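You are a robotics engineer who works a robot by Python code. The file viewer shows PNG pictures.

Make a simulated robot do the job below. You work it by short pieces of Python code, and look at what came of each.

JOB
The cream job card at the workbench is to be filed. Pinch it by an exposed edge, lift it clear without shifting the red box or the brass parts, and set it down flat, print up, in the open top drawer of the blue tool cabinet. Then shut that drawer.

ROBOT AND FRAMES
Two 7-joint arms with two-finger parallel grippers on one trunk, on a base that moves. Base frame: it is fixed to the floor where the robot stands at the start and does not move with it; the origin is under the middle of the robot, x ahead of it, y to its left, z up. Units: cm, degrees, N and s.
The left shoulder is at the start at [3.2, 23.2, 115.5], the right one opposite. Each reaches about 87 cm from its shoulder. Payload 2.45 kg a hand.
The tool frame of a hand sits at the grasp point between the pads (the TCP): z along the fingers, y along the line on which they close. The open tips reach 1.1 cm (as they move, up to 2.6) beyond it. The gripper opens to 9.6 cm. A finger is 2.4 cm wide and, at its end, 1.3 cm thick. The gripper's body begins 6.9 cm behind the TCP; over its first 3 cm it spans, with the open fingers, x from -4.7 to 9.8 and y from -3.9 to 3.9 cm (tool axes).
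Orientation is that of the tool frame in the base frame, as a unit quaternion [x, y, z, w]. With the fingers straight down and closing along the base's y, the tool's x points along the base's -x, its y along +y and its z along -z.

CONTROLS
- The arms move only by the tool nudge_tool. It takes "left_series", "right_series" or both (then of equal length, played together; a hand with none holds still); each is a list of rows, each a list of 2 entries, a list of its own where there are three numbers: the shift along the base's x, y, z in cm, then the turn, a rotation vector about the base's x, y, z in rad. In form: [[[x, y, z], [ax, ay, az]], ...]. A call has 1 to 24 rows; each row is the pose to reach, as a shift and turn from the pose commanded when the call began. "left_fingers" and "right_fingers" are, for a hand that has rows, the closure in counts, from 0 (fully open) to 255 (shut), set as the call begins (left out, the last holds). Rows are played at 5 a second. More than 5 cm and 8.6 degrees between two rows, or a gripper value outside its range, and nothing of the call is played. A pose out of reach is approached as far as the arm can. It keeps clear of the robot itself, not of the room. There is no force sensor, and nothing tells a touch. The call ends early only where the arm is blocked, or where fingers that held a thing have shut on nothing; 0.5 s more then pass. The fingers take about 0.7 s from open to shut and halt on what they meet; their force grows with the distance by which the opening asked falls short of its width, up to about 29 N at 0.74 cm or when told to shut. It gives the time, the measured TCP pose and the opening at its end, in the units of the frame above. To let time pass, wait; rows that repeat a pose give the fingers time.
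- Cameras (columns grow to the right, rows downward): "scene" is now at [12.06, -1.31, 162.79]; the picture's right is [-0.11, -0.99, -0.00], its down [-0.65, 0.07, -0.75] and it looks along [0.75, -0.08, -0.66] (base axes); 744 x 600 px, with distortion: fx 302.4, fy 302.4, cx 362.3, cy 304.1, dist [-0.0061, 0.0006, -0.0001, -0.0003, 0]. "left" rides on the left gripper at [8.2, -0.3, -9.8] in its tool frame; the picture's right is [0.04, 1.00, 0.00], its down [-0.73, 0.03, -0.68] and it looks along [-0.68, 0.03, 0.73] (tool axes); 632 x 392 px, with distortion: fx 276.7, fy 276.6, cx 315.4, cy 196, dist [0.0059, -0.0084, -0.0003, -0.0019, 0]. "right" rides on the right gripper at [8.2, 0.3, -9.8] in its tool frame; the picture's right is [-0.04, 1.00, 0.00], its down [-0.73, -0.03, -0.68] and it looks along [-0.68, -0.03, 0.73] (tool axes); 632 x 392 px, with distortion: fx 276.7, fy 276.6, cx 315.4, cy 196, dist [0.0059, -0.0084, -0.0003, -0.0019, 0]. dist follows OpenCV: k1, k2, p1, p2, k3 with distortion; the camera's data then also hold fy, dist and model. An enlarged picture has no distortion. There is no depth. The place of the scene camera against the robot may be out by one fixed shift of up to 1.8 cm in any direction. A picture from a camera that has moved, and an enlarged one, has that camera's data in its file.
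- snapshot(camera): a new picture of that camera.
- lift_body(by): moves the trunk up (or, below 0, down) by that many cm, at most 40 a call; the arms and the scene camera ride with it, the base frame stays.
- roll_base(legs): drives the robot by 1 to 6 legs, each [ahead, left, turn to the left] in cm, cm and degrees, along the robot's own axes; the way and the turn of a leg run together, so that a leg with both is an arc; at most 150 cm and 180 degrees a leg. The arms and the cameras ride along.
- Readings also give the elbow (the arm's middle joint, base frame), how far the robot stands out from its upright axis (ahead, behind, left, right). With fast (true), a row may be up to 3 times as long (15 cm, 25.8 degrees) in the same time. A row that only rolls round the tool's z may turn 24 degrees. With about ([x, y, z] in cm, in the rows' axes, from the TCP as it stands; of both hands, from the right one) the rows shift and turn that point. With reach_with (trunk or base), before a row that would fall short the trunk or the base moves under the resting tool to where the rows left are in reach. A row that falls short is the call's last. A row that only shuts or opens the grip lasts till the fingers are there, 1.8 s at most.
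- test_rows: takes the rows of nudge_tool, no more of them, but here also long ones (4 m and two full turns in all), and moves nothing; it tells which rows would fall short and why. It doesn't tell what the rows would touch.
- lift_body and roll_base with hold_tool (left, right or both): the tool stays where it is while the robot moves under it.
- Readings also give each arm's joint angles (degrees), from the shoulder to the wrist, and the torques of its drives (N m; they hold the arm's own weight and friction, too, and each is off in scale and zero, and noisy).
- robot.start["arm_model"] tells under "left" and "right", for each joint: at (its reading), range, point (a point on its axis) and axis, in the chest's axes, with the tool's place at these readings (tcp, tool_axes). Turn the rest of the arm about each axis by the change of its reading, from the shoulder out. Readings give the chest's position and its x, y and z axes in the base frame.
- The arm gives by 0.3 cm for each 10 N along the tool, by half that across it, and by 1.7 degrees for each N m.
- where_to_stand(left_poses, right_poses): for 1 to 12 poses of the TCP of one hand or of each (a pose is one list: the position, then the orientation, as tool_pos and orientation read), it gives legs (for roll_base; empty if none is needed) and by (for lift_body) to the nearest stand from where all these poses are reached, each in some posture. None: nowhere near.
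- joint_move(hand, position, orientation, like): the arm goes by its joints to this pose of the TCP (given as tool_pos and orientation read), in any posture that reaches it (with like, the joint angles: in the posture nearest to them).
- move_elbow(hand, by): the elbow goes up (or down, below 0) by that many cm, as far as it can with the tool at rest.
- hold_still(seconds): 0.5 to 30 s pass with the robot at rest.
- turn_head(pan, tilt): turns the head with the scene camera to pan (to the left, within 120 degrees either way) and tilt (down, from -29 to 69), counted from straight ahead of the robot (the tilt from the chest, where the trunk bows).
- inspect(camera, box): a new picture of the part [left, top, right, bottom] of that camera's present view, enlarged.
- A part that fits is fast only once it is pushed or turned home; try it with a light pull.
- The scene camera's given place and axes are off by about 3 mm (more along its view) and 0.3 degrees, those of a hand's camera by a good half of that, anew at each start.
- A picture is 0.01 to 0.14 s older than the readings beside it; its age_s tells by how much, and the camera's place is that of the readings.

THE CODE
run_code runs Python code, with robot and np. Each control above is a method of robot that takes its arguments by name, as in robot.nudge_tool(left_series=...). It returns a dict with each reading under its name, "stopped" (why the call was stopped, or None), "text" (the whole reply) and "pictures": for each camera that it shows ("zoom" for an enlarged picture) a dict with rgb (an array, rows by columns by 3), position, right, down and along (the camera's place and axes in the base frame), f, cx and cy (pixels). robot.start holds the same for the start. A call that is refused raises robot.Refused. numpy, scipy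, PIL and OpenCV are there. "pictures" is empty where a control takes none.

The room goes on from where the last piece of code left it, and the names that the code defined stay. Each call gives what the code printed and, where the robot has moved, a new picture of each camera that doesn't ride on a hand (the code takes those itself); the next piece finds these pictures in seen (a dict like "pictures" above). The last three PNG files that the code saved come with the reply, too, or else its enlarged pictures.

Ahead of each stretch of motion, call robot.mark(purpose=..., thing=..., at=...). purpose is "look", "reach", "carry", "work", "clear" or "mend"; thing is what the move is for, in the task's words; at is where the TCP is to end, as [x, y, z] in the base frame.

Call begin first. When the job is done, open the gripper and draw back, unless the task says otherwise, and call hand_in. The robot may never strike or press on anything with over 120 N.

Request:
begin()

```text
The code runs in /workdir/runs/start0.
time_s: 0.0
left_tool_pos: [44.97, 5.82, 121.16]
left_orientation: [0.0, 1.0, 0.001, 0.0]
left_opening: 9.57
left_joint angles: [113.2, 20.3, -71.3, 87.5, -70.9, 115.2, -105.4]
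left_joint torques: [18.81, 1.7, 7.69, -1.09, -0.02, -0.22, 0.07]
left_elbow: [34.14, 32.5, 127.52]
right_tool_pos: [42.32, -28.72, 119.7]
right_orientation: [0.0, 1.0, 0.0, -0.001]
right_opening: 9.64
right_joint angles: [-16.1, 138.1, 36.2, 101.8, 135.0, -87.5, 34.5]
right_joint torques: [16.17, 8.17, 6.65, -4.92, -0.06, -0.06, -0.05]
right_elbow: [14.44, -44.61, 139.71]
trunk travel left (down, up): [-32.3, 24.4]
robot x, y, heading: [-0.37, -0.02, -0.1]
stands out: [49.6, 28.0, 39.8, 53.3]
chest position: [1.62, -0.06, 115.43]
chest axes: [[0.9981, 0.0001, -0.062], [0.0, 1.0, 0.0013], [0.062, -0.0013, 0.9981]]
head pan, tilt: [-6.4, 41.0]
at 0 s; pictures: scene
```

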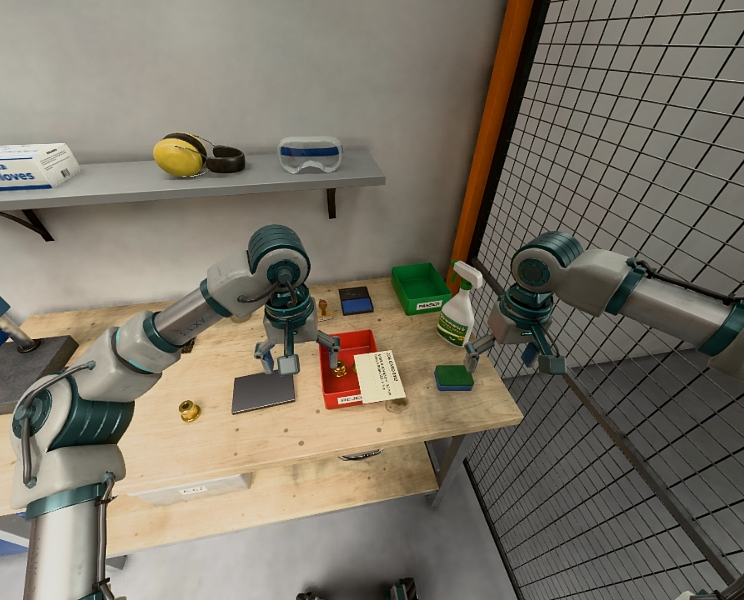

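```python
from PIL import Image
import json
print({k:v for k,v in robot.start.items() if k not in('pictures','text')})
r=robot.inspect(camera='scene',box=[300,310,440,430])
z=r['pictures']['zoom']; print({k:v for k,v in z.items() if k!='rgb'}, z['rgb'].shape)
Image.fromarray(z['rgb']).save('z0.png'); z0=z
for c in ['left','right']:
    r=robot.snapshot(camera=c); p=r['pictures'][c]; print({k:v for k,v in p.items() if k!='rgb'})
    Image.fromarray(p['rgb']).resize((1264,784),Image.LANCZOS).save(c+'0.png'); globals()[c+'0']=p
s0=robot.start['pictures']['scene']; print({k:v for k,v in s0.items() if k!='rgb'})
```

```text
{'stopped': None, 'time_s': 0.0, 'left_tool_pos': [44.97, 5.82, 121.16], 'left_orientation': [0.0, 1.0, 0.001, 0.0], 'left_opening': 9.57, 'left_joint angles': [113.2, 20.3, -71.3, 87.5, -70.9, 115.2, -105.4], 'left_joint torques': [18.81, 1.7, 7.69, -1.09, -0.02, -0.22, 0.07], 'left_elbow': [34.14, 32.5, 127.52], 'right_tool_pos': [42.32, -28.72, 119.7], 'right_orientation': [0.0, 1.0, 0.0, -0.001], 'right_opening': 9.64, 'right_joint angles': [-16.1, 138.1, 36.2, 101.8, 135.0, -87.5, 34.5], 'right_joint torques': [16.17, 8.17, 6.65, -4.92, -0.06, -0.06, -0.05], 'right_elbow': [14.44, -44.61, 139.71], 'trunk travel left (down, up)': [-32.3, 24.4], 'robot x, y, heading': [-0.37, -0.02, -0.1], 'stands out': [49.6, 28.0, 39.8, 53.3], 'chest position': [1.62, -0.06, 115.43], 'chest axes': [[0.9981, 0.0001, -0.062], [0.0, 1.0, 0.0013], [0.062, -0.0013, 0.9981]], 'head pan, tilt': [-6.4, 41.0], 'arm_model': {'left': {'at': [113.15, 20.27, -71.3, 87.46, -70.86, 115.18, -105.44], 'range': [[-66.0, 170.0], [-23.0, 147.0], [-147.0, 147.0], [2.0, 144.0], [-164.0, 164.0], [-115.0, 115.0], [-172.0, 172.0]], 'point': [[1.55, 16.29, 0.09], [1.55, 23.39, 0.08], [10.41,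 26.96, 3.9], [31.63, 32.59, 14.13], [36.37, 24.93, 19.68], [40.94, 6.15, 29.2], [41.3, 6.14, 23.71]], 'axis': [[-0.0001, -1.0, 0.0013], [-0.3967, 0.0012, 0.9179], [-0.8611, -0.3469, -0.3717], [0.4778, -0.3019, -0.825], [-0.212, 0.8717, -0.4418], [0.962, 0.2657, 0.0624], [-0.0652, 0.0017, 0.9979]], 'slides': [False, False, False, False, False, False, False], 'tcp': [42.29, 6.12, 8.58], 'tool_axes': [[-0.9979, 0.0005, -0.0652], [0.0006, 1.0, -0.0017], [0.0652, -0.0017, -0.9979]]}, 'right': {'at': [-16.06, 138.06, 36.19, 101.8, 135.04, -87.49, 34.52], 'range': [[-66.0, 170.0], [-23.0, 147.0], [-147.0, 147.0], [2.0, 144.0], [-164.0, 164.0], [-115.0, 115.0], [-172.0, 172.0]], 'point': [[1.54, -15.99, 0.13], [1.54, -23.09, 0.14], [3.63, -29.96, 7.51], [11.2, -44.66, 25.21], [20.71, -40.63, 27.53], [38.46, -28.43, 27.72], [38.82, -28.43, 22.23]], 'axis': [[-0.0001, -1.0, 0.0013], [-0.962, 0.0004, 0.273], [0.203, -0.6674, 0.7165], [-0.4207, 0.6012, 0.6793], [0.824, 0.5665, 0.0089], [0.5659, -0.8236, 0.0378], [0.0648, -0.0013, -0.9979]], 'slides': [False, False, False, False, False, False, False], 'tcp': [39.8, -28.45, 7.11], 'tool_axes': [[-0.9979, -0.0005, -0.0648], [-0.0004, 1.0, -0.0013], [0.0648, -0.0013, -0.9979]]}}}
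{'position': array([ 12.06,  -1.31, 162.79]), 'right': array([-1.118e-01, -9.937e-01, -9.000e-04]), 'down': array([-0.6544,  0.0743, -0.7525]), 'along': array([ 0.7478, -0.0836, -0.6586]), 'f': 1517.3, 'cx': 332.9, 'cy': -29.8, 'age_s': 0.026} (603, 744, 3)
{'position': array([ 36.64,   5.48, 131.08]), 'right': array([-0.0377,  0.9993,  0.0025]), 'down': array([0.7345, 0.0261, 0.6782]), 'along': array([ 0.6776,  0.0274, -0.7349]), 'f': 276.7, 'cx': 315.4, 'cy': 196.0, 'fy': 276.6, 'dist': array([ 0.0059, -0.0084, -0.0003, -0.0019,  0.    ]), 'model': 'radial', 'age_s': 0.022}
{'position': array([ 34.16, -28.48, 129.7 ]), 'right': array([0.0388, 0.9992, 0.0017]), 'down': array([ 0.7339, -0.0296,  0.6785]), 'along': array([ 0.6781, -0.025 , -0.7346]), 'f': 276.7, 'cx': 315.4, 'cy': 196.0, 'fy': 276.6, 'dist': array([ 0.0059, -0.0084, -0.0003, -0.0019,  0.    ]), 'model': 'radial', 'age_s': 0.035}
{'position': array([ 12.06,  -1.31, 162.79]), 'right': array([-1.118e-01, -9.937e-01, -9.000e-04]), 'down': array([-0.6544,  0.0743, -0.7525]), 'along': array([ 0.7478, -0.0836, -0.6586]), 'f': 302.4, 'cx': 362.3, 'cy': 304.1, 'fy': 302.4, 'dist': array([-0.0061,  0.0006, -0.0001, -0.0003,  0.    ]), 'model': 'radial', 'age_s': 0.026}
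at 0 s; pictures: z0.png, left0.png, right0.png
```

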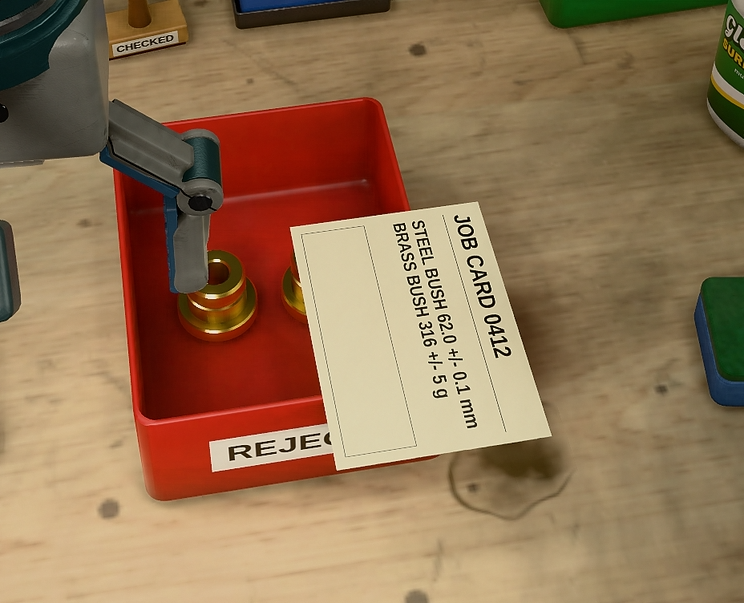

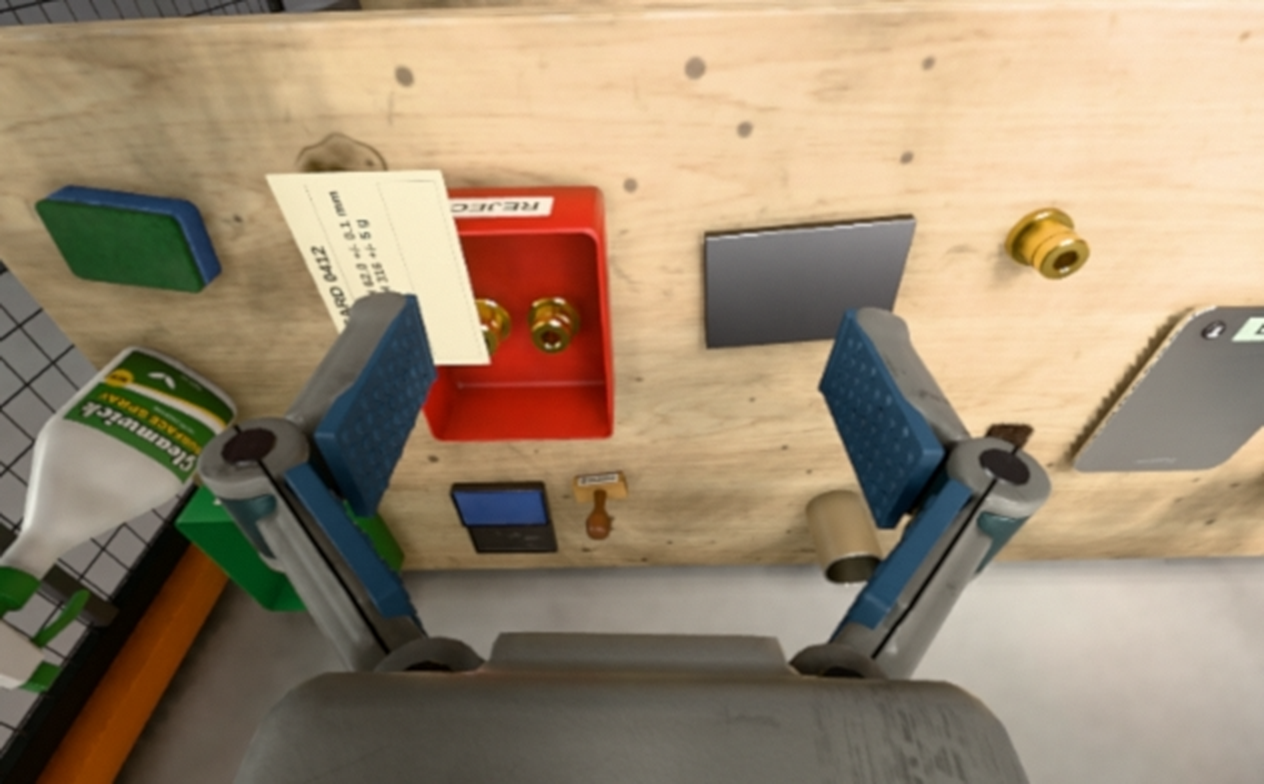

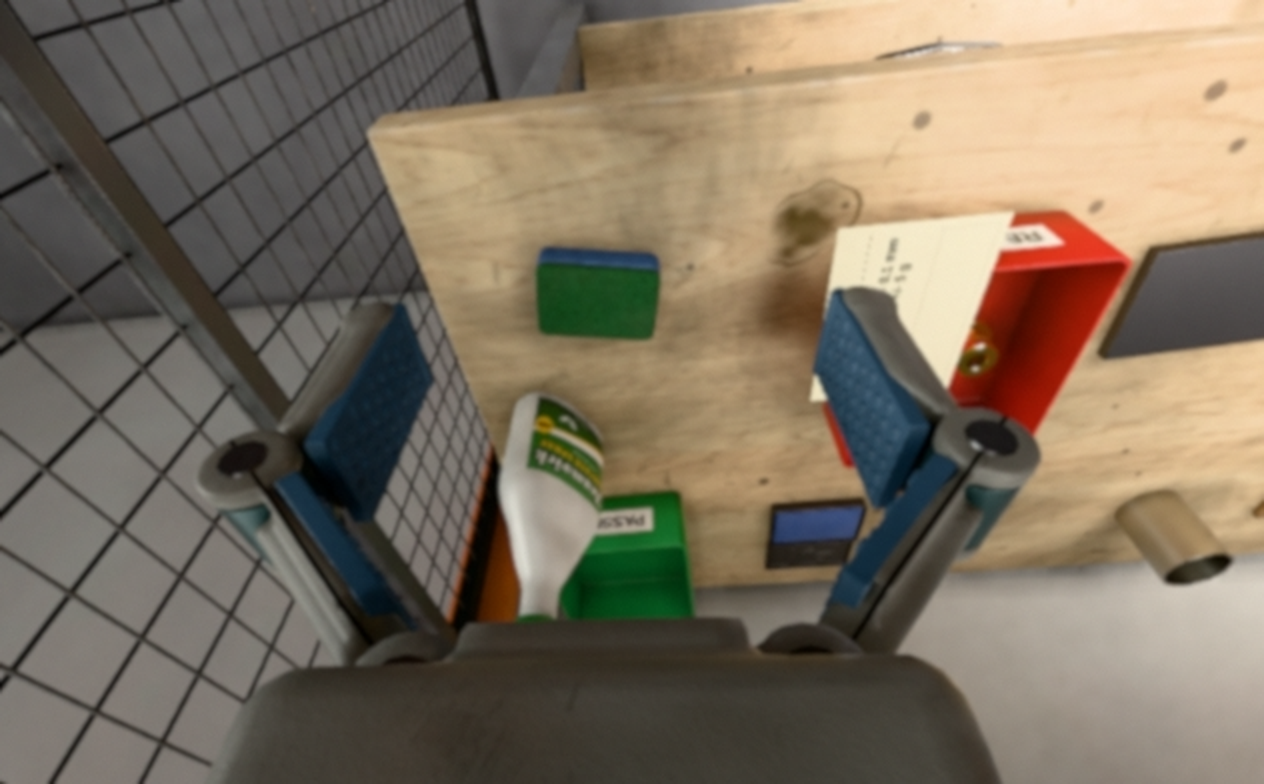

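```python
import cv2
from scipy.spatial.transform import Rotation as Rot
def ray(p,u,v):
    f=p['f']; fy=p.get('fy',f)
    if 'dist' in p and p['dist'] is not None:
        K=np.array([[f,0,p['cx']],[0,fy,p['cy']],[0,0,1.]])
        x,y=cv2.undistortPoints(np.array([[[u,v]]],float),K,np.array(p['dist'],float))[0,0]
    else: x,y=(u-p['cx'])/f,(v-p['cy'])/fy
    d=np.array(p['along'])+x*np.array(p['right'])+y*np.array(p['down'])
    return np.array(p['position'],float),d/np.linalg.norm(d)
def tri(obs):
    A=np.zeros((3,3));b=np.zeros(3);R=[ray(*o) for o in obs]
    for o,d in R:
        M=np.eye(3)-np.outer(d,d);A+=M;b+=M@o
    X=np.linalg.solve(A,b)
    return X.round(2),[round(float(np.linalg.norm(np.cross(X-o,d))),2) for o,d in R]
def onz(p,u,v,z):
    o,d=ray(p,u,v);return (o+d*(z-o[2])/d[2]).round(2)
def proj(p,X):
    v=np.array(X,float)-p['position'];c=np.array([v@p['right'],v@p['down'],v@p['along']])
    x,y=c[0]/c[2],c[1]/c[2]
    if 'dist' in p:
        k1,k2,p1,p2,k3=p['dist'];r2=x*x+y*y;s=1+k1*r2+k2*r2*r2
        x,y=x*s+2*p1*x*y+p2*(r2+2*x*x),y*s+p1*(r2+2*y*y)+2*p2*x*y
    return np.array([p['cx']+p['f']*x,p['cy']+p.get('fy',p['f'])*y])
def zoom(cam,box,name):
    z=robot.inspect(camera=cam,box=box)['pictures']['zoom'];Image.fromarray(z['rgb']).save(name+'.png');print(name,z['rgb'].shape,z['f']);return z
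zl=zoom('left',[115,70,320,230],'zl')
zr=zoom('right',[385,90,585,240],'zr')
```

```text
zl (389, 632, 3) 673.7
zr (389, 632, 3) 713.1
at 0 s; pictures: zl.png, zr.png
```

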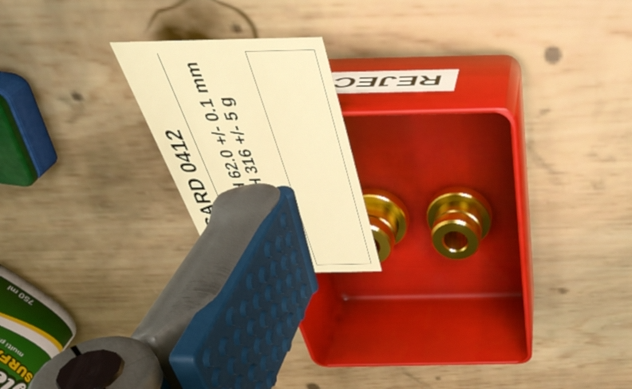

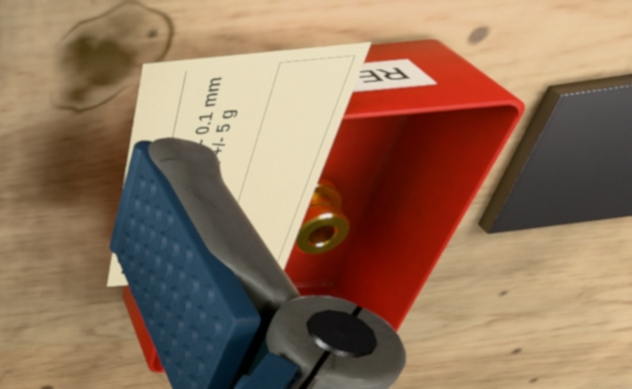

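```python
print('NL',tri([(z0,336.5,470),(zl,321.5,37),(zr,371,42)]), tri([(zl,321.5,37),(zr,371,42)]))
print('NR',tri([(z0,551.5,436),(zl,110,42.5),(zr,143,64)]), tri([(zl,110,42.5),(zr,143,64)]))
print('FL',tri([(z0,290,227),(zl,381.5,271)]))
print('FR',tri([(z0,477.5,201.5),(zr,107,286)]))
print('box rim NL',tri([(z0,140,421),(zl,520,110),(zr,523,106)]))
print('box rim FL',tri([(z0,110,130),(zl,531,362)]))
print('box rim FR',tri([(z0,378,98),(zl,313,365),(zr,153,371)]))
print('knot',tri([(z0,108,509),(zl,553,54),(zr,479,35)]),tri([(zl,553,54),(zr,479,35)]))
print('knot2',tri([(z0,416,598),(left0,202,38),(right0,461,60)]))
print('bench corner',tri([(s0,523,417),(right0,184,65)]))
```

```text
NL (array([50.  , -5.57, 97.55]), [0.34, 0.21, 0.16]) (array([49.94, -5.46, 97.33]), [0.0, 0.0])
NR (array([ 50.68, -16.12,  97.51]), [0.3, 0.19, 0.13]) (array([ 50.61, -16.06,  97.35]), [0.01, 0.01])
FL (array([66.48, -4.98, 95.78]), [0.13, 0.13])
FR (array([ 65.36, -15.28,  97.82]), [0.19, 0.19])
box rim NL (array([53.9 ,  3.97, 97.12]), [0.58, 0.54, 0.06])
box rim FL (array([76.96,  5.28, 93.99]), [0.06, 0.06])
box rim FR (array([ 73.74, -10.67,  97.85]), [0.33, 0.12, 0.23])
knot (array([53.54,  5.98, 89.95]), [0.4, 0.29, 0.18]) (array([53.54,  6.23, 89.54]), [0.0, 0.0])
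knot2 (array([46.9 , -9.19, 90.05]), [0.45, 0.29, 0.21])
bench corner (array([ 45.69, -45.99,  91.19]), [0.15, 0.15])
at 0 s; pictures: none, as the robot has not moved
```

```python
robot.mark(purpose='look',thing='blue tool cabinet',at=[42.32,-28.72,119.7])
r=robot.turn_head(pan=75,tilt=40); print(r['text'])
```

```text
time_s: 1.9
left_tool_pos: [44.97, 5.8, 121.18]
left_orientation: [0.0, 1.0, 0.001, -0.001]
left_opening: 9.57
left_joint angles: [113.2, 20.2, -71.3, 87.3, -70.8, 115.3, -105.4]
left_joint torques: [18.82, 1.09, 7.2, -0.78, 0.02, -0.19, 0.07]
left_elbow: [34.14, 32.5, 127.52]
right_tool_pos: [42.33, -28.74, 119.66]
right_orientation: [0.0, 1.0, 0.0, -0.001]
right_opening: 9.64
right_joint angles: [-16.1, 138.0, 36.2, 101.8, 135.1, -87.5, 34.5]
right_joint torques: [16.2, 8.05, 6.54, -4.94, -0.07, -0.04, -0.05]
right_elbow: [14.27, -45.21, 139.98]
trunk travel left (down, up): [-32.3, 24.4]
robot x, y, heading: [-0.37, -0.02, -0.1]
stands out: [49.6, 28.0, 39.7, 53.3]
chest position: [1.61, -0.05, 115.43]
chest axes: [[0.9981, 0.0001, -0.0619], [0.0, 1.0, 0.0012], [0.0619, -0.0012, 0.9981]]
head pan, tilt: [75.0, 40.1]
at 2 s; pictures: scene
```

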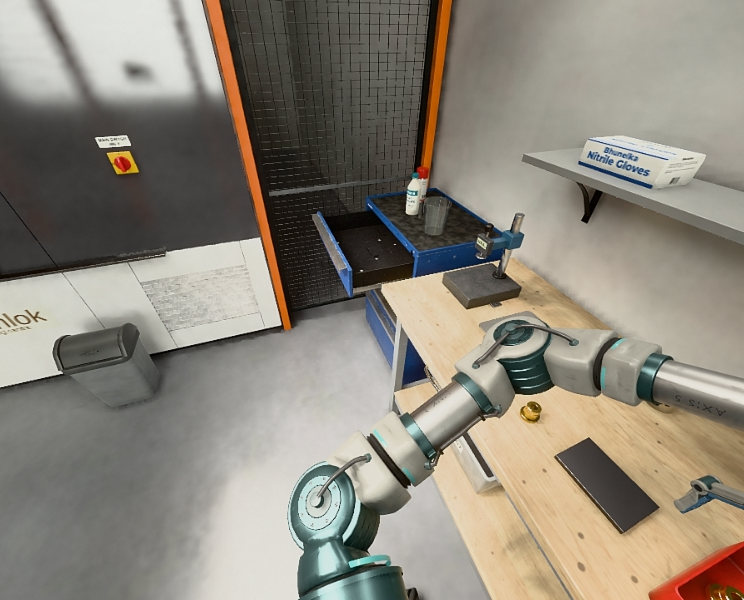

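```python
s1=seen['scene'];print({k:v for k,v in s1.items() if k!='rgb'})
z1=zoom('scene',[295,185,445,305],'z1')
z2=zoom('scene',[270,150,570,420],'z2')
print(onz(s1,380,286,90),onz(s1,490,599,90))
print(onz(s1,290,331,0),onz(s1,110,408,0),onz(s1,157,398,0))
```

```text
{'position': array([  4.88,   9.33, 162.98]), 'right': array([ 0.9658, -0.2593, -0.004 ]), 'down': array([-0.1699, -0.6207, -0.7654]), 'along': array([ 0.196 ,  0.7399, -0.6435]), 'f': 302.4, 'cx': 362.3, 'cy': 304.1, 'fy': 302.4, 'dist': array([-0.0061,  0.0006, -0.0001, -0.0003,  0.    ]), 'model': 'radial', 'age_s': 0.049}
z1 (603, 744, 3) 1498.3
z2 (603, 744, 3) 672.3
[ 36.94 102.32  90.  ] [27.88 10.38 90.  ]
[ -6.6  180.57   0.  ] [-116.15  143.22    0.  ] [-90.47 143.37   0.  ]
at 2 s; pictures: z1.png, z2.png
```

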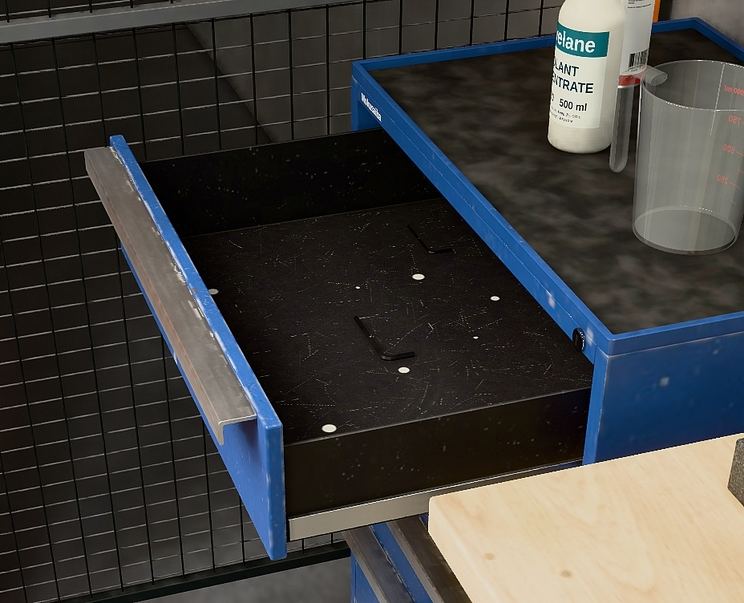

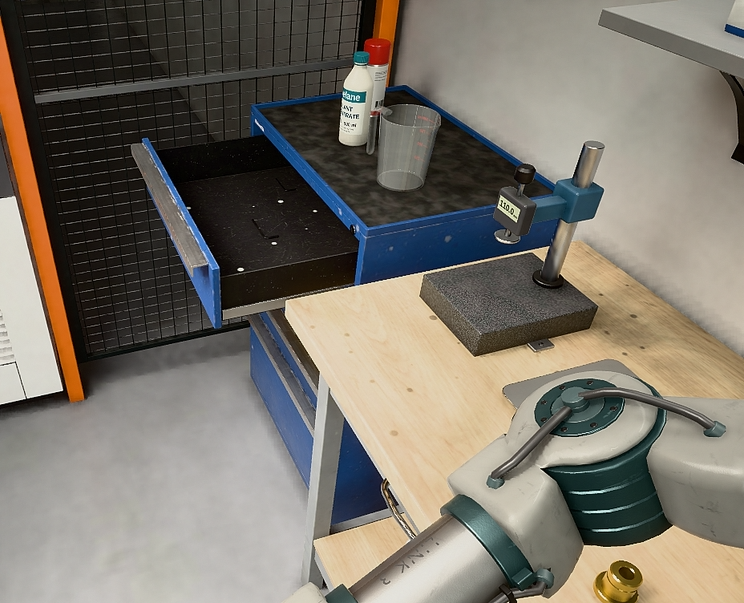

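```python
z3=zoom('scene',[345,270,465,410],'z3')
z4=zoom('scene',[320,205,420,290],'z4')
im=z4['rgb'].astype(float)/255;Image.fromarray((np.clip(im*2.5,0,1)**0.7*255).astype('uint8')).save('z4.png')
print('bench',onz(z2,285,302,90),onz(z2,582,240,90),onz(s1,572,599,90),onz(s0,523,417,90),onz(s0,0,508,90))
for h in (80,85,90,95,100):
    print(h,'cab top',onz(z2,251,105,h),onz(z2,365,229,h),onz(z2,406,86,h),onz(z2,563,188,h))
print('fence',onz(z2,85,362,0),onz(z2,250,322,0))
print('sponge',[onz(right0,u/2,v/2,93) for u,v in [(538,264),(658,270),(653,338),(540,333)]],tri([(right0,329,135),(z0,718,378)]))
```

```text
z3 (603, 744, 3) 1300.2
z4 (603, 744, 3) 2143.2
bench [ 37.64 102.69  90.  ] [103.16 106.94  90.  ] [41.64  6.62 90.  ] [ 46.34 -46.61  90.  ] [39.29 71.36 90.  ]
80 cab top [ 64.85 223.19  80.  ] [ 69.69 138.47  80.  ] [122.21 225.82  80.  ] [128.28 144.2   80.  ]
85 cab top [ 61.24 210.3   85.  ] [ 65.78 130.69  85.  ] [115.14 212.78  85.  ] [120.85 136.08  85.  ]
90 cab top [ 57.63 197.42  90.  ] [ 61.88 122.91  90.  ] [108.07 199.73  90.  ] [113.41 127.95  90.  ]
95 cab top [ 54.01 184.53  95.  ] [ 57.97 115.13  95.  ] [101.   186.69  95.  ] [105.98 119.82  95.  ]
100 cab top [ 50.4  171.64 100.  ] [ 54.07 107.35 100.  ] [ 93.93 173.64 100.  ] [ 98.54 111.7  100.  ]
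fence [ -3.71 202.05   0.  ] [ 60.79 208.9    0.  ]
sponge [array([ 54.82, -36.11,  93.  ]), array([ 55.67, -27.2 ,  93.  ]), array([ 62.03, -27.66,  93.  ]), array([ 61.15, -36.92,  93.  ])] (array([ 56.33, -27.16,  92.28]), [0.2, 0.2])
at 2 s; pictures: z3.png, z4.png
```

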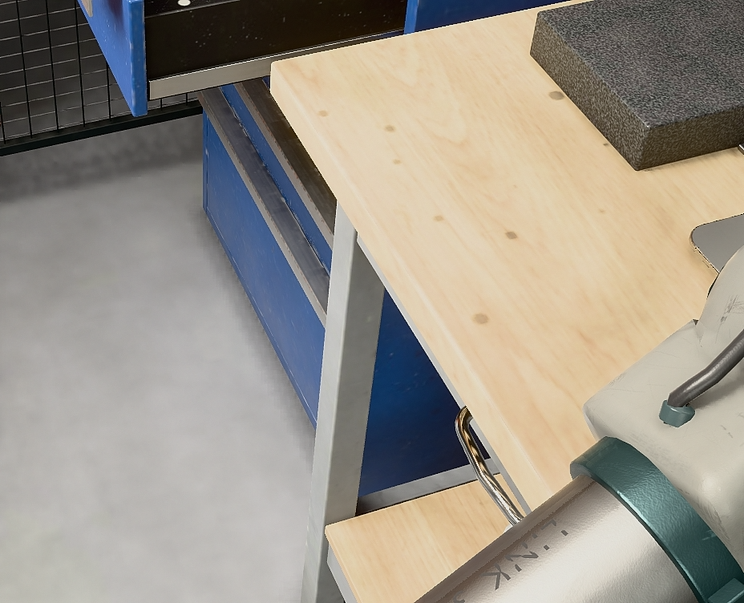

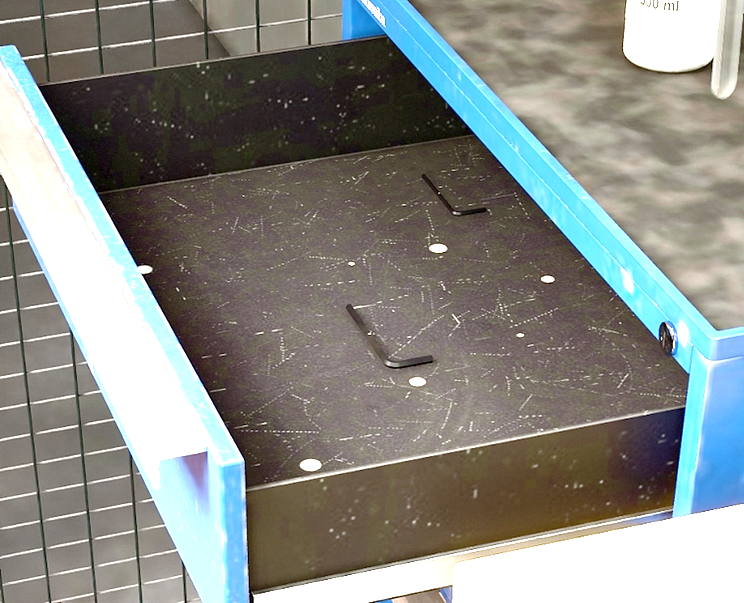

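```python
for h in (0,4,8,12):
    print(h,onz(z3,204,210,h),onz(z3,358,497,h),onz(z3,490,458,h))
def onplane(p,u,v,P,n):
    o,d=ray(p,u,v);n=np.array(n,float);return (o+d*((np.array(P)-o)@n)/(d@n)).round(2)
for H in (90,95):
    A=onz(z1,608,337,H);B=onz(z1,352,62,H)
    ey=(B-A)/np.linalg.norm(B-A);ex=np.array([ey[1],-ey[0],0])
    print(H,A,B,np.degrees(np.arctan2(ex[1],ex[0])))
    print(' near wall top',onplane(z1,284,444,A+3*ey,ey),onplane(z1,590,387,A+3*ey,ey),'bottom',onplane(z1,288,540,A+3*ey,ey))
    print(' far wall top',onplane(z1,140,163,B-3*ey,ey),onplane(z1,382,128,B-3*ey,ey),'floor',onplane(z4,100,192,B-3*ey,ey),onplane(z4,472,135,B-3*ey,ey))
    print(' front',onplane(z1,283,427,A+2*ey,ey),onplane(z1,286,558,A+2*ey,ey),onplane(z1,122,136,B-2*ey,ey))
    zf=onplane(z4,472,135,B-3*ey,ey)[2]
    print(' keys',[onz(z4,u,v,zf) for u,v in [(349,307),(390,365),(432,359),(424,176),(455,213),(486,210)]])
```

```text
0 [ 52.67 178.4    0.  ] [ 57.88 112.57   0.  ] [ 79.64 113.86   0.  ]
4 [ 51.5  174.25   4.  ] [ 56.58 110.03   4.  ] [ 77.8 111.3   4. ]
8 [ 50.32 170.1    8.  ] [ 55.28 107.5    8.  ] [ 75.97 108.73   8.  ]
12 [ 49.15 165.95  12.  ] [ 53.98 104.97  12.  ] [ 74.13 106.17  12.  ]
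90 [ 62.11 123.08  90.  ] [ 57.57 197.38  90.  ] 3.496632921392984
 near wall top [ 30.53 124.16  82.76] [ 62.38 126.1   82.56] bottom [ 30.64 124.16  71.23]
 far wall top [ 28.   192.57  81.66] [ 60.99 194.58  81.79] floor [ 32.72 192.86  70.5 ] [ 70.09 195.14  70.46]
 front [ 30.25 123.14  85.38] [ 30.15 123.13  69.83] [ 26.14 193.46  85.11]
 keys [array([ 49.42, 166.06,  70.46]), array([ 50.11, 155.98,  70.46]), array([ 53.73, 155.97,  70.46]), array([ 62.96, 187.97,  70.46]), array([ 63.49, 180.06,  70.46]), array([ 66.43, 179.86,  70.46])]
95 [ 58.19 115.28  95.  ] [ 53.96 184.5   95.  ] 3.496968110985551
 near wall top [ 28.81 116.49  88.11] [ 58.54 118.31  87.93] bottom [ 28.92 116.5   77.35]
 far wall top [ 26.39 179.81  87.32] [ 57.08 181.69  87.44] floor [ 30.78 180.08  76.94] [ 65.55 182.2   76.9 ]
 front [ 28.54 115.47  90.61] [ 28.44 115.47  76.11] [ 24.67 180.71  90.51]
 keys [array([ 46.32, 155.15,  76.9 ]), array([ 46.96, 145.77,  76.9 ]), array([ 50.33, 145.76,  76.9 ]), array([ 58.91, 175.54,  76.9 ]), array([ 59.41, 168.18,  76.9 ]), array([ 62.14, 167.99,  76.9 ])]
at 2 s; pictures: none, as the robot has not moved
```

```python
print('rim near',onz(zl,343,110,97.3),onz(zl,500,108,97.3),onz(zr,345,115,97.3),onz(zr,505,102,97.3))
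print('card',onz(zl,321.5,37,97.35),onz(zl,110,42.5,97.35),onz(zl,381.5,271,97.35),onz(zr,107,286,97.35))
print('fence right',onz(s0,520,595,0),onz(s0,468,462,0))
from scipy.spatial.transform import Slerp
def Rtool(yaw,pitch,side):
    # z along heading yaw, pitched down; side=+1: camera to the left
    a,b=np.radians(yaw),np.radians(pitch)
    z=np.array([np.cos(a)*np.cos(b),np.sin(a)*np.cos(b),-np.sin(b)]);x=side*np.array([-np.sin(a),np.cos(a),0])
    return Rot.from_matrix(np.c_[x,np.cross(z,x),z])
def rows_from(p0,R0,poses):
    return [[[float(v) for v in (np.array(p)-p0)],[float(v) for v in (R*R0.inv()).as_rotvec()]] for p,R in poses]
st=r
for hand in ('left','right'):
  p0=np.array(st[hand+'_tool_pos']);R0=Rot.from_quat(st[hand+'_orientation'])
  for side in (1,-1):
    R1=Rtool(3.6,0,side);sl=Slerp([0,1],Rot.concatenate([R0,R1]))
    p1=np.array([44.5,-11.1,98]);n=18
    poses=[(p0+(p1-p0)*t,sl(t)) for t in np.arange(1,n+1)/n]+[([47.5,-10.9,97.6],R1),([50.5,-10.75,97.6],R1),([50.5,-10.75,101],R1),([48,-8,106],R1)]
    t=robot.test_rows(**{hand+'_series':rows_from(p0,R0,poses)})
    print(hand,side,t['text'])
```

```text
rim near [53.83 -5.07 97.3 ] [53.41  3.36 97.3 ] [53.88 -5.07 97.3 ] [53.45  2.73 97.3 ]
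card [49.93 -5.45 97.35] [ 50.59 -16.05  97.35] [65.   -4.5  97.35] [ 65.56 -15.1   97.35]
fence right [ 18.51 -63.91   0.  ] [ 68.64 -62.08   0.  ]
left 1 every row is in reach
left -1 every row is in reach
right 1 right hand would fall short: row 11, 12, 13, 14, 15, 16, 17, 18, 19, 20, 21, 22 (row 11: joint 4 at its end (1 is at the shoulder); short by 1.7 cm and 7.0 degrees; another posture of the arm reaches the last pose; with reach_with the robot looks for a place from which the rows are in reach)
right -1 right hand would fall short: row 12, 13, 14, 15, 16, 17, 18, 19, 20, 21, 22 (row 12: joint 2, 4 at its end (1 is at the shoulder); short by 1.5 cm and 7.0 degrees; another posture of the arm reaches the last pose; with reach_with the robot looks for a place from which the rows are in reach)
at 2 s; pictures: scene
```

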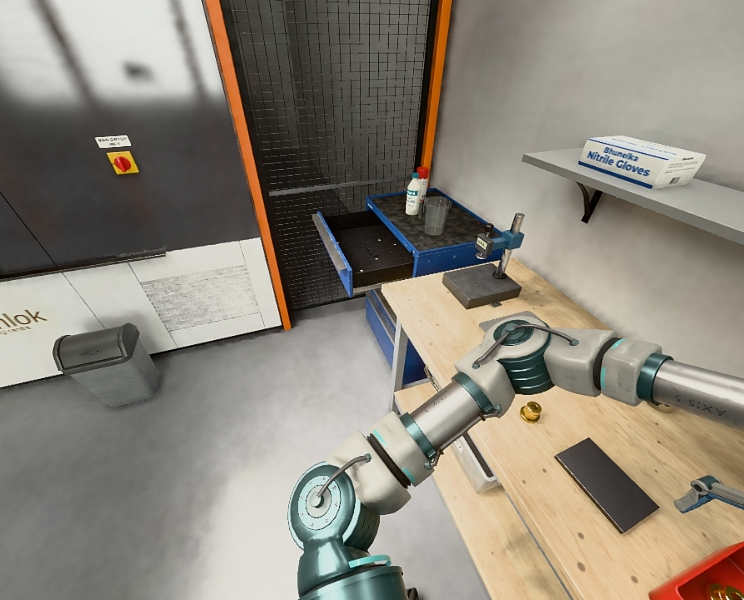

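```python
AM=robot.start['arm_model']
def fk(hand,q,st):
    m=AM[hand];R=np.eye(3);t=np.zeros(3);pts=[];axs=[]
    for i in range(7):
        P=np.array(m['point'][i]);a=np.array(m['axis'][i]);a=a/np.linalg.norm(a)
        pts.append(R@P+t);axs.append(R@a)
        Ri=Rot.from_rotvec(a*np.radians(q[i]-m['at'][i])).as_matrix()
        t=R@(P-Ri@P)+t;R=R@Ri
    C=np.array(st['chest axes']).T;c=np.array(st['chest position'])
    return C@(R@np.array(m['tcp'])+t)+c, Rot.from_matrix(C@R@np.array(m['tool_axes']).T), np.array(pts)@C.T+c, np.array(axs)@C.T
def ik(hand,q,p,R,st):
    q=np.array(q,float);rg=np.array(AM[hand]['range'])
    for _ in range(60):
        P,Rc,pts,axs=fk(hand,q,st)
        e=np.r_[(np.array(p)-P)/30,(R*Rc.inv()).as_rotvec()]
        J=np.r_[np.cross(axs,P-pts).T/30,axs.T]
        dq=J.T@np.linalg.solve(J@J.T+1e-3*np.eye(6),e)
        q=np.clip(q+np.degrees(dq),rg[:,0],rg[:,1])
        if np.linalg.norm(e)<1e-3:break
    return q,np.linalg.norm(e),pts
hand='left';p0=np.array(st['left_tool_pos']);R0=Rot.from_quat(st['left_orientation'])
for side in (1,-1):
    R1=Rtool(3.6,0,side);sl=Slerp([0,1],Rot.concatenate([R0,R1]));q=st['left_joint angles']
    p1=np.array([45,-11.1,97.8]);n=18
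    for i,t in enumerate(np.arange(1,n+1)/n):
        q,e,pts=ik(hand,q,p0+(p1-p0)*t,sl(t),st)
        if i%3==2:print(side,q.round(),round(e,3),'elbow',pts[3].round(),'wrist',pts[5].round())
```

```text
1 [ 113.   14.  -78.   94.  -83.  114. -112.] 0.0 elbow [ 35.  29. 128.] wrist [ 41.  -1. 137.]
1 [ 114.    9.  -85.  101.  -95.  113. -115.] 0.0 elbow [ 35.  25. 128.] wrist [ 36.  -6. 131.]
1 [ 115.    1.  -95.  106. -107.  112. -118.] 0.0 elbow [ 35.  21. 128.] wrist [ 32. -10. 123.]
1 [ 115.   -7. -106.  109. -120.  111. -119.] 0.0 elbow [ 35.  16. 127.] wrist [ 28. -12. 115.]
1 [ 114.  -17. -119.  108. -132.  110. -120.] 0.0 elbow [ 34.  11. 126.] wrist [ 25. -13. 106.]
1 [ 107.  -23. -130.  105. -150.  114. -128.] 0.001 elbow [ 33.   8. 121.] wrist [ 24. -12.  98.]
-1 [109.  25. -72. 102. -82.  99. -88.] 0.0 elbow [ 34.  35. 125.] wrist [ 40.   6. 137.]
-1 [105.  28. -75. 117. -99.  87. -65.] 0.0 elbow [ 34.  37. 123.] wrist [ 35.   6. 131.]
-1 [ 100.   25.  -82.  127. -126.   85.  -38.] 0.0 elbow [ 35.  35. 120.] wrist [ 31.   4. 123.]
-1 [  94.   16.  -92.  130. -154.   96.  -16.] 0.0 elbow [ 37.  30. 116.] wrist [ 27.  -0. 115.]
-1 [ 101.    0. -113.  122. -164.  106.   18.] 0.001 elbow [ 37.  21. 119.] wrist [ 25.  -6. 106.]
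-1 [ 104.  -21. -128.  105. -154.  115.   49.] 0.008 elbow [ 34.   9. 119.] wrist [ 24. -12.  98.]
at 2 s; pictures: none, as the robot has not moved
```

```python
print([onz(s1,u,v,0) for u,v in [(0,599),(150,599),(280,599),(0,450),(0,390)]], 'base front',onz(s0,305,595,15),onz(s0,405,578,15))
for yaw in (3.6,-11.4,-21.4):
    R1=Rtool(yaw,0,1);sl=Slerp([0,1],Rot.concatenate([R0,R1]));q=st['left_joint angles']
    zt=R1.as_matrix()[:,2];G=np.array([50,-10.75,97.6])
    p1=G-6*zt;n=18
    for i,t in enumerate(np.arange(1,n+1)/n):
        q,e,pts=ik(hand,q,p0+(p1-p0)*t,sl(t),st)
    print(yaw,q.round(),round(e,3),'elbow',pts[3].round(),'wrist',pts[5].round())
    q,e,pts=ik(hand,q,G,R1,st);print('   ',q.round(),'elbow',pts[3].round())
    poses=[(p0+(p1-p0)*t,sl(t)) for t in np.arange(1,n+1)/n]+[(p1-k*zt+[0,-k,0],R1) for k in (1,2,4,6,8)]
    print(robot.test_rows(left_series=rows_from(p0,R0,poses))['text'])
```

```text
[array([-128.52,   60.99,    0.  ]), array([-71.61,  45.99,  -0.  ]), array([-22.58,  32.95,   0.  ]), array([-164.79,  130.38,    0.  ]), array([-188.5 ,  175.58,    0.  ])] base front [26.56 17.59 15.  ] [ 27.03 -18.6   15.  ]
3.6 [ 106.  -23. -129.  106. -150.  115. -128.] 0.012 elbow [ 34.   8. 120.] wrist [ 24. -12.  98.]
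    [ 107.  -20. -132.   99. -153.  106. -130.] elbow [ 34.   9. 121.]
left hand would fall short: row 19, 20, 21, 22, 23 (row 19: joint 2, 6 at its end (1 is at the shoulder); short by 1.6 cm and 0.0 degrees; another posture of the arm reaches the last pose; with reach_with the robot looks for a place from which the rows are in reach)
-11.4 [ 113.  -20. -137.  117. -160.  107. -120.] 0.0 elbow [ 33.   9. 124.] wrist [24. -5. 98.]
    [ 113.  -19. -139.  108. -162.   96. -122.] elbow [ 34.  10. 124.]
left hand would fall short: row 22, 23 (row 22: joint 2, 6 at its end (1 is at the shoulder); short by 1.0 cm and 0.0 degrees; another posture of the arm reaches the last pose; with reach_with the robot looks for a place from which the rows are in reach)
-21.4 [ 121.  -23. -146.  122. -164.  100. -108.] 0.059 elbow [ 32.   8. 128.] wrist [26. -1. 98.]
    [ 121.  -23. -147.  112. -164.   89. -108.] elbow [ 32.   8. 128.]
left hand would fall short: row 18, 19, 22, 23 (row 18: joint 2, 3, 5 at its end (1 is at the shoulder); short by 0.3 cm and 1.0 degrees; another posture of the arm reaches the last pose; with reach_with the robot looks for a place from which the rows are in reach)
at 2 s; pictures: scene
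```

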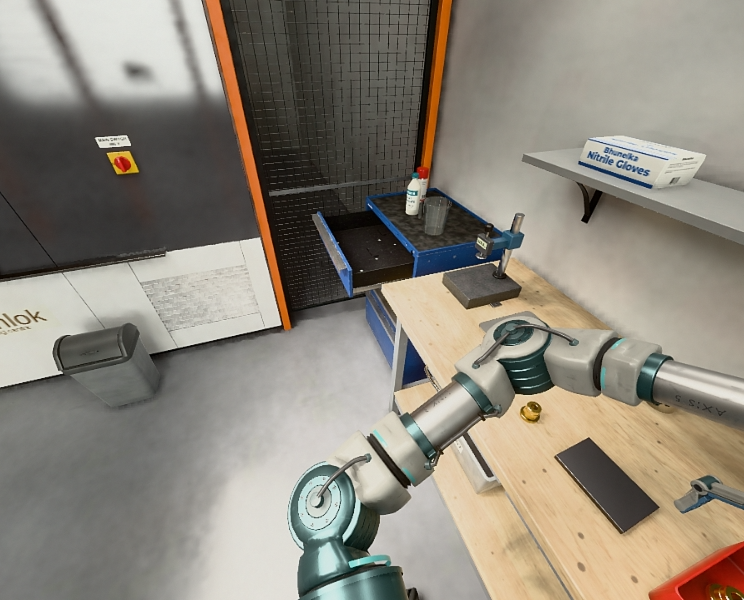

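```python
def ease(n,a=0.25):
    t=np.arange(1,n+1)/n;v=1/(1-a)
    return np.clip(np.where(t<a,v*t*t/(2*a),np.where(t>1-a,1-v*(1-t)**2/(2*a),v*(t-a/2))),0,1)
def seg(p0,R0,p1,R1,n,a=0.25):
    sl=Slerp([0,1],Rot.concatenate([R0,R1]));p0=np.array(p0,float);p1=np.array(p1,float)
    return [(p0+(p1-p0)*t,sl(t)) for t in ease(n,a)]
def cur(st,h='left'): return np.array(st[h+'_tool_pos']),Rot.from_quat(st[h+'_orientation'])
def snap(c,name,k=2):
    p=robot.snapshot(camera=c)['pictures'][c];im=Image.fromarray(p['rgb']);im.resize((im.width*k,im.height*k),Image.LANCZOS).save(name+'.png');return p
Rg=Rtool(0,0,1);pre=[45.3,-10.6,97.7]
p0,R0=cur(st)
rows=rows_from(p0,R0,seg(p0,R0,pre,Rg,20))
t=robot.test_rows(left_series=rows);print(t['text'])
if 'every row' in t['text']:
    robot.mark(purpose='reach',thing='cream job card',at=[50,-10.6,97.6])
    st=robot.turn_head(pan=-10,tilt=50)
    st=robot.nudge_tool(left_series=rows,left_fingers=160);print(st['text'])
    l1=snap('left','l1')
    s=robot.snapshot(camera='scene')['pictures']['scene'];c=proj(s,[53,-8,97.4])
    z5=zoom('scene',[int(c[0]-80),int(c[1]-70),int(c[0]+80),int(c[1]+60)],'z5')
```

```text
every row is in reach
time_s: 9.0
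left_tool_pos: [45.1, -10.54, 97.75]
left_orientation: [0.5, 0.501, 0.498, 0.5]
left_opening: 3.56
left_joint angles: [111.3, -23.5, -132.7, 109.6, -148.9, 110.9, -122.2]
left_joint torques: [15.83, 5.35, 4.49, -0.26, -0.6, 0.82, -0.05]
left_elbow: [32.94, 7.45, 123.21]
right_tool_pos: [42.32, -28.75, 119.66]
right_orientation: [0.0, 1.0, 0.0, -0.001]
right_opening: 9.64
right_joint angles: [-16.2, 138.3, 36.3, 101.7, 135.2, -87.5, 34.6]
right_joint torques: [16.14, 7.98, 6.58, -4.96, -0.07, -0.06, -0.06]
right_elbow: [14.41, -44.65, 140.15]
left joints allow a turn about the tool's z of: [50.0, -300.0]
trunk travel left (down, up): [-32.3, 24.4]
robot x, y, heading: [-0.37, -0.02, -0.1]
stands out: [47.6, 28.1, 30.3, 53.4]
chest position: [1.58, -0.25, 115.45]
chest axes: [[0.9981, 0.0002, -0.0616], [0.0, 1.0, 0.0029], [0.0616, -0.0029, 0.9981]]
head pan, tilt: [-10.1, 50.0]
z5 (603, 744, 3) 1401.3
at 9 s; pictures: scene, l1.png, z5.png
```

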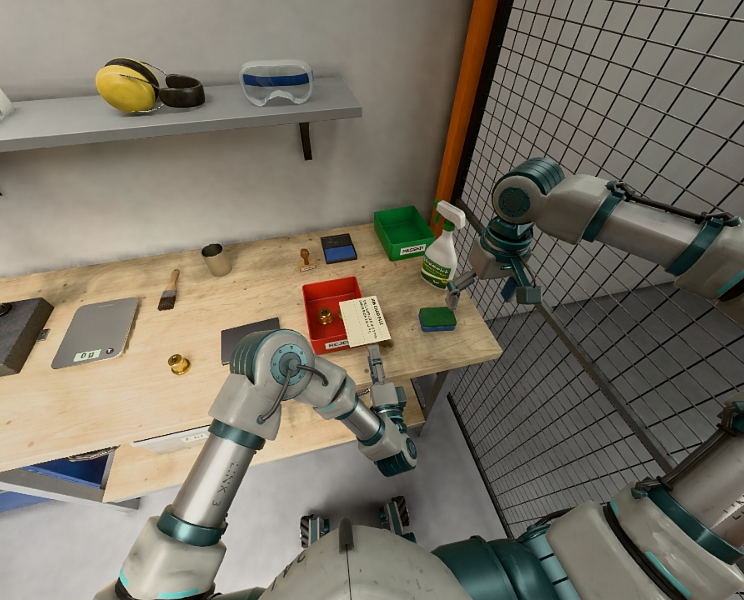

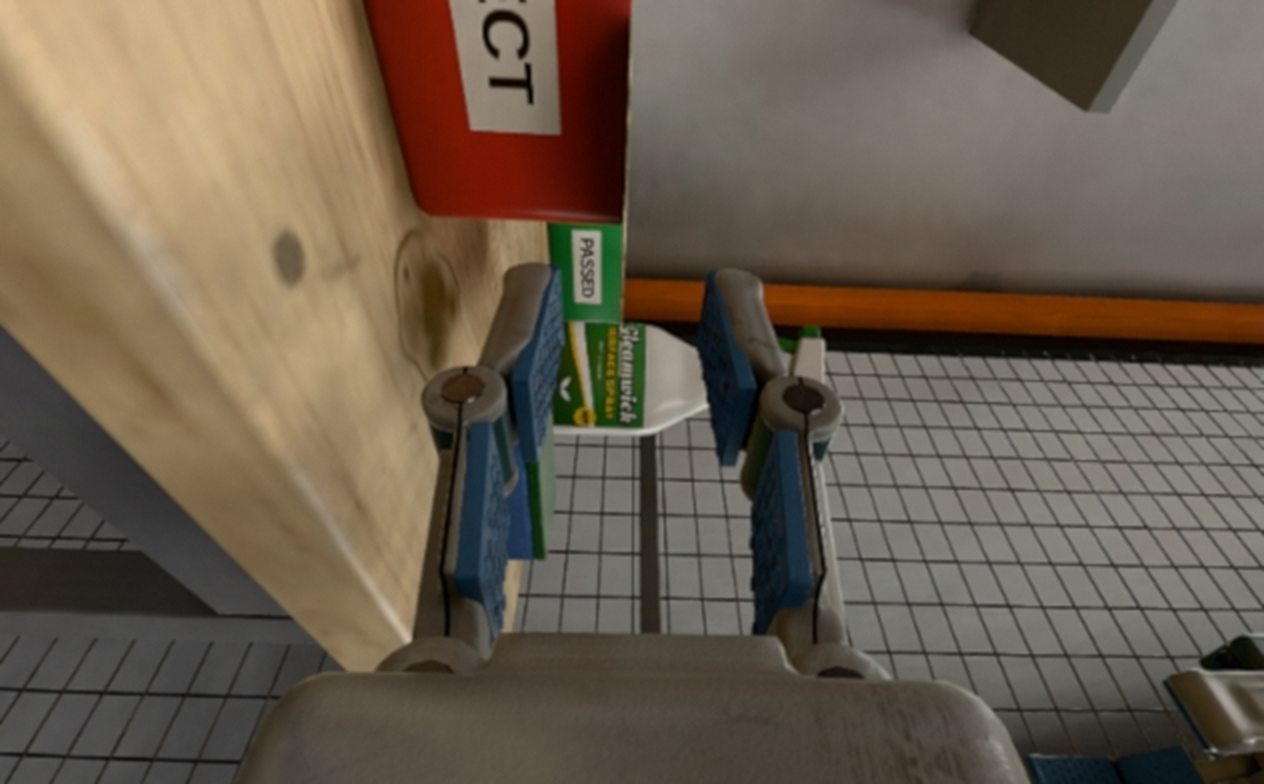

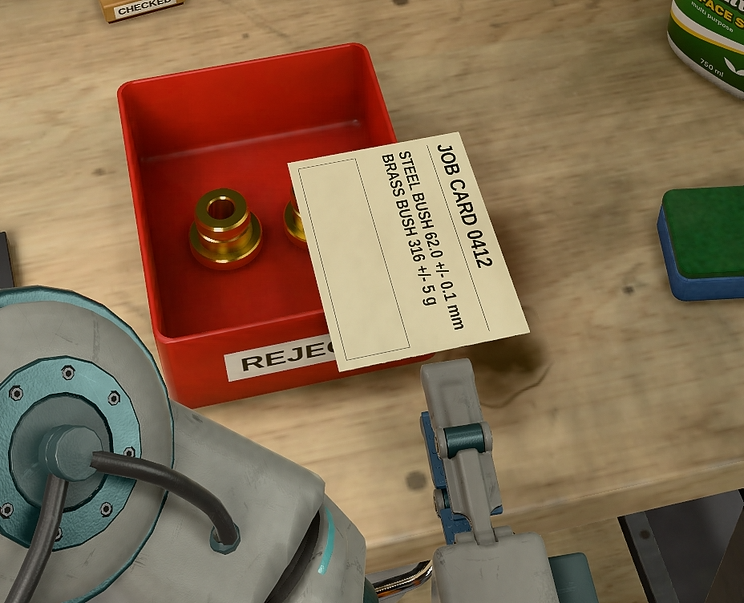

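```python
zl1=zoom('left',[215,60,415,190],'zl1')
print(l1['position'])
n=[np.cos(np.radians(3.6)),np.sin(np.radians(3.6)),0]
for u,v in [(622.5/2,310/2),(625/2,220/2),(628/2,120/2)]: print(onplane(l1,u,v,[50.26,-10.75,0],n))
g=zl1['rgb'].astype(int)
for v in (60,170,200,250,270): print(v,[(u,tuple(g[v,u])) for u in range(304,318,1)][::1][:14] if v in (200,250) else '')
```

```text
zl1 (389, 632, 3) 828.4
[35.17 -2.28 97.52]
[ 50.38 -12.72  97.66]
[50.18 -9.48 97.63]
[50.01 -6.74 97.62]
60 
170 
200 [(304, (np.int64(96), np.int64(82), np.int64(53))), (305, (np.int64(129), np.int64(113), np.int64(85))), (306, (np.int64(147), np.int64(133), np.int64(107))), (307, (np.int64(128), np.int64(116), np.int64(94))), (308, (np.int64(86), np.int64(75), np.int64(58))), (309, (np.int64(74), np.int64(63), np.int64(49))), (310, (np.int64(77), np.int64(65), np.int64(53))), (311, (np.int64(77), np.int64(65), np.int64(55))), (312, (np.int64(75), np.int64(64), np.int64(54))), (313, (np.int64(75), np.int64(65), np.int64(54))), (314, (np.int64(75), np.int64(65), np.int64(53))), (315, (np.int64(76), np.int64(64), np.int64(53))), (316, (np.int64(76), np.int64(64), np.int64(52))), (317, (np.int64(76), np.int64(64), np.int64(52)))]
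250 [(304, (np.int64(175), np.int64(161), np.int64(133))), (305, (np.int64(151), np.int64(124), np.int64(98))), (306, (np.int64(107), np.int64(64), np.int64(34))), (307, (np.int64(102), np.int64(47), np.int64(10))), (308, (np.int64(109), np.int64(48), np.int64(6))), (309, (np.int64(110), np.int64(47), np.int64(3))), (310, (np.int64(109), np.int64(45), np.int64(1))), (311, (np.int64(110), np.int64(47), np.int64(1))), (312, (np.int64(110), np.int64(47), np.int64(1))), (313, (np.int64(110), np.int64(47), np.int64(0))), (314, (np.int64(111), np.int64(48), np.int64(1))), (315, (np.int64(110), np.int64(47), np.int64(0))), (316, (np.int64(113), np.int64(49), np.int64(2))), (317, (np.int64(111), np.int64(48), np.int64(0)))]
270
at 9 s; pictures: zl1.png
```

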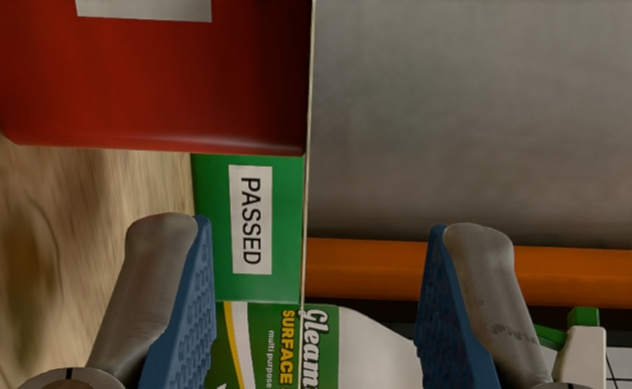

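```python
robot.mark(purpose='reach',thing='cream job card',at=[50.1,-10.6,97.6])
rows=[[[4.8*float(t),0,-0.08*float(t)],[0,0,0]] for t in ease(6,0.35)]
st=robot.nudge_tool(left_series=rows);print(st['left_tool_pos'],st['left_orientation'],st['stopped'])
l2=snap('left','l2',1)
if st['stopped'] is None and abs(st['left_tool_pos'][2]-97.65)<0.2:
    st=robot.nudge_tool(left_series=[[[0,0,0],[0,0,0]]],left_fingers=255);print(st['text'])
l3=snap('left','l3')
z6=zoom('scene',[int(c[0]-80),int(c[1]-70),int(c[0]+80),int(c[1]+60)],'z6')
```

```text
[49.81, -10.53, 97.71] [0.5, 0.501, 0.498, 0.5] None
time_s: 11.4
left_tool_pos: [49.79, -10.51, 97.71]
left_orientation: [0.5, 0.501, 0.498, 0.5]
left_opening: 0.04
left_joint angles: [111.6, -21.2, -135.2, 103.9, -151.6, 103.4, -124.3]
left_joint torques: [16.5, 4.66, 4.84, -1.28, -0.78, 0.88, 0.04]
left_elbow: [33.41, 9.17, 123.09]
right_tool_pos: [42.33, -28.74, 119.66]
right_orientation: [0.0, 1.0, 0.0, -0.001]
right_opening: 9.64
right_joint angles: [-16.1, 138.3, 36.3, 101.6, 135.2, -87.6, 34.6]
right_joint torques: [16.23, 7.95, 6.59, -4.93, -0.06, -0.07, -0.04]
right_elbow: [14.41, -44.65, 140.15]
left joints allow a turn about the tool's z of: [50.0, -310.0]
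trunk travel left (down, up): [-32.3, 24.4]
robot x, y, heading: [-0.37, -0.02, -0.1]
stands out: [52.3, 28.1, 30.1, 53.4]
chest position: [1.76, -0.28, 115.42]
chest axes: [[0.9981, 0.0002, -0.0624], [0.0, 1.0, 0.0028], [0.0624, -0.0028, 0.998]]
head pan, tilt: [-10.1, 50.0]
z6 (603, 744, 3) 1401.3
at 11 s; pictures: scene, l2.png, l3.png, z6.png
```

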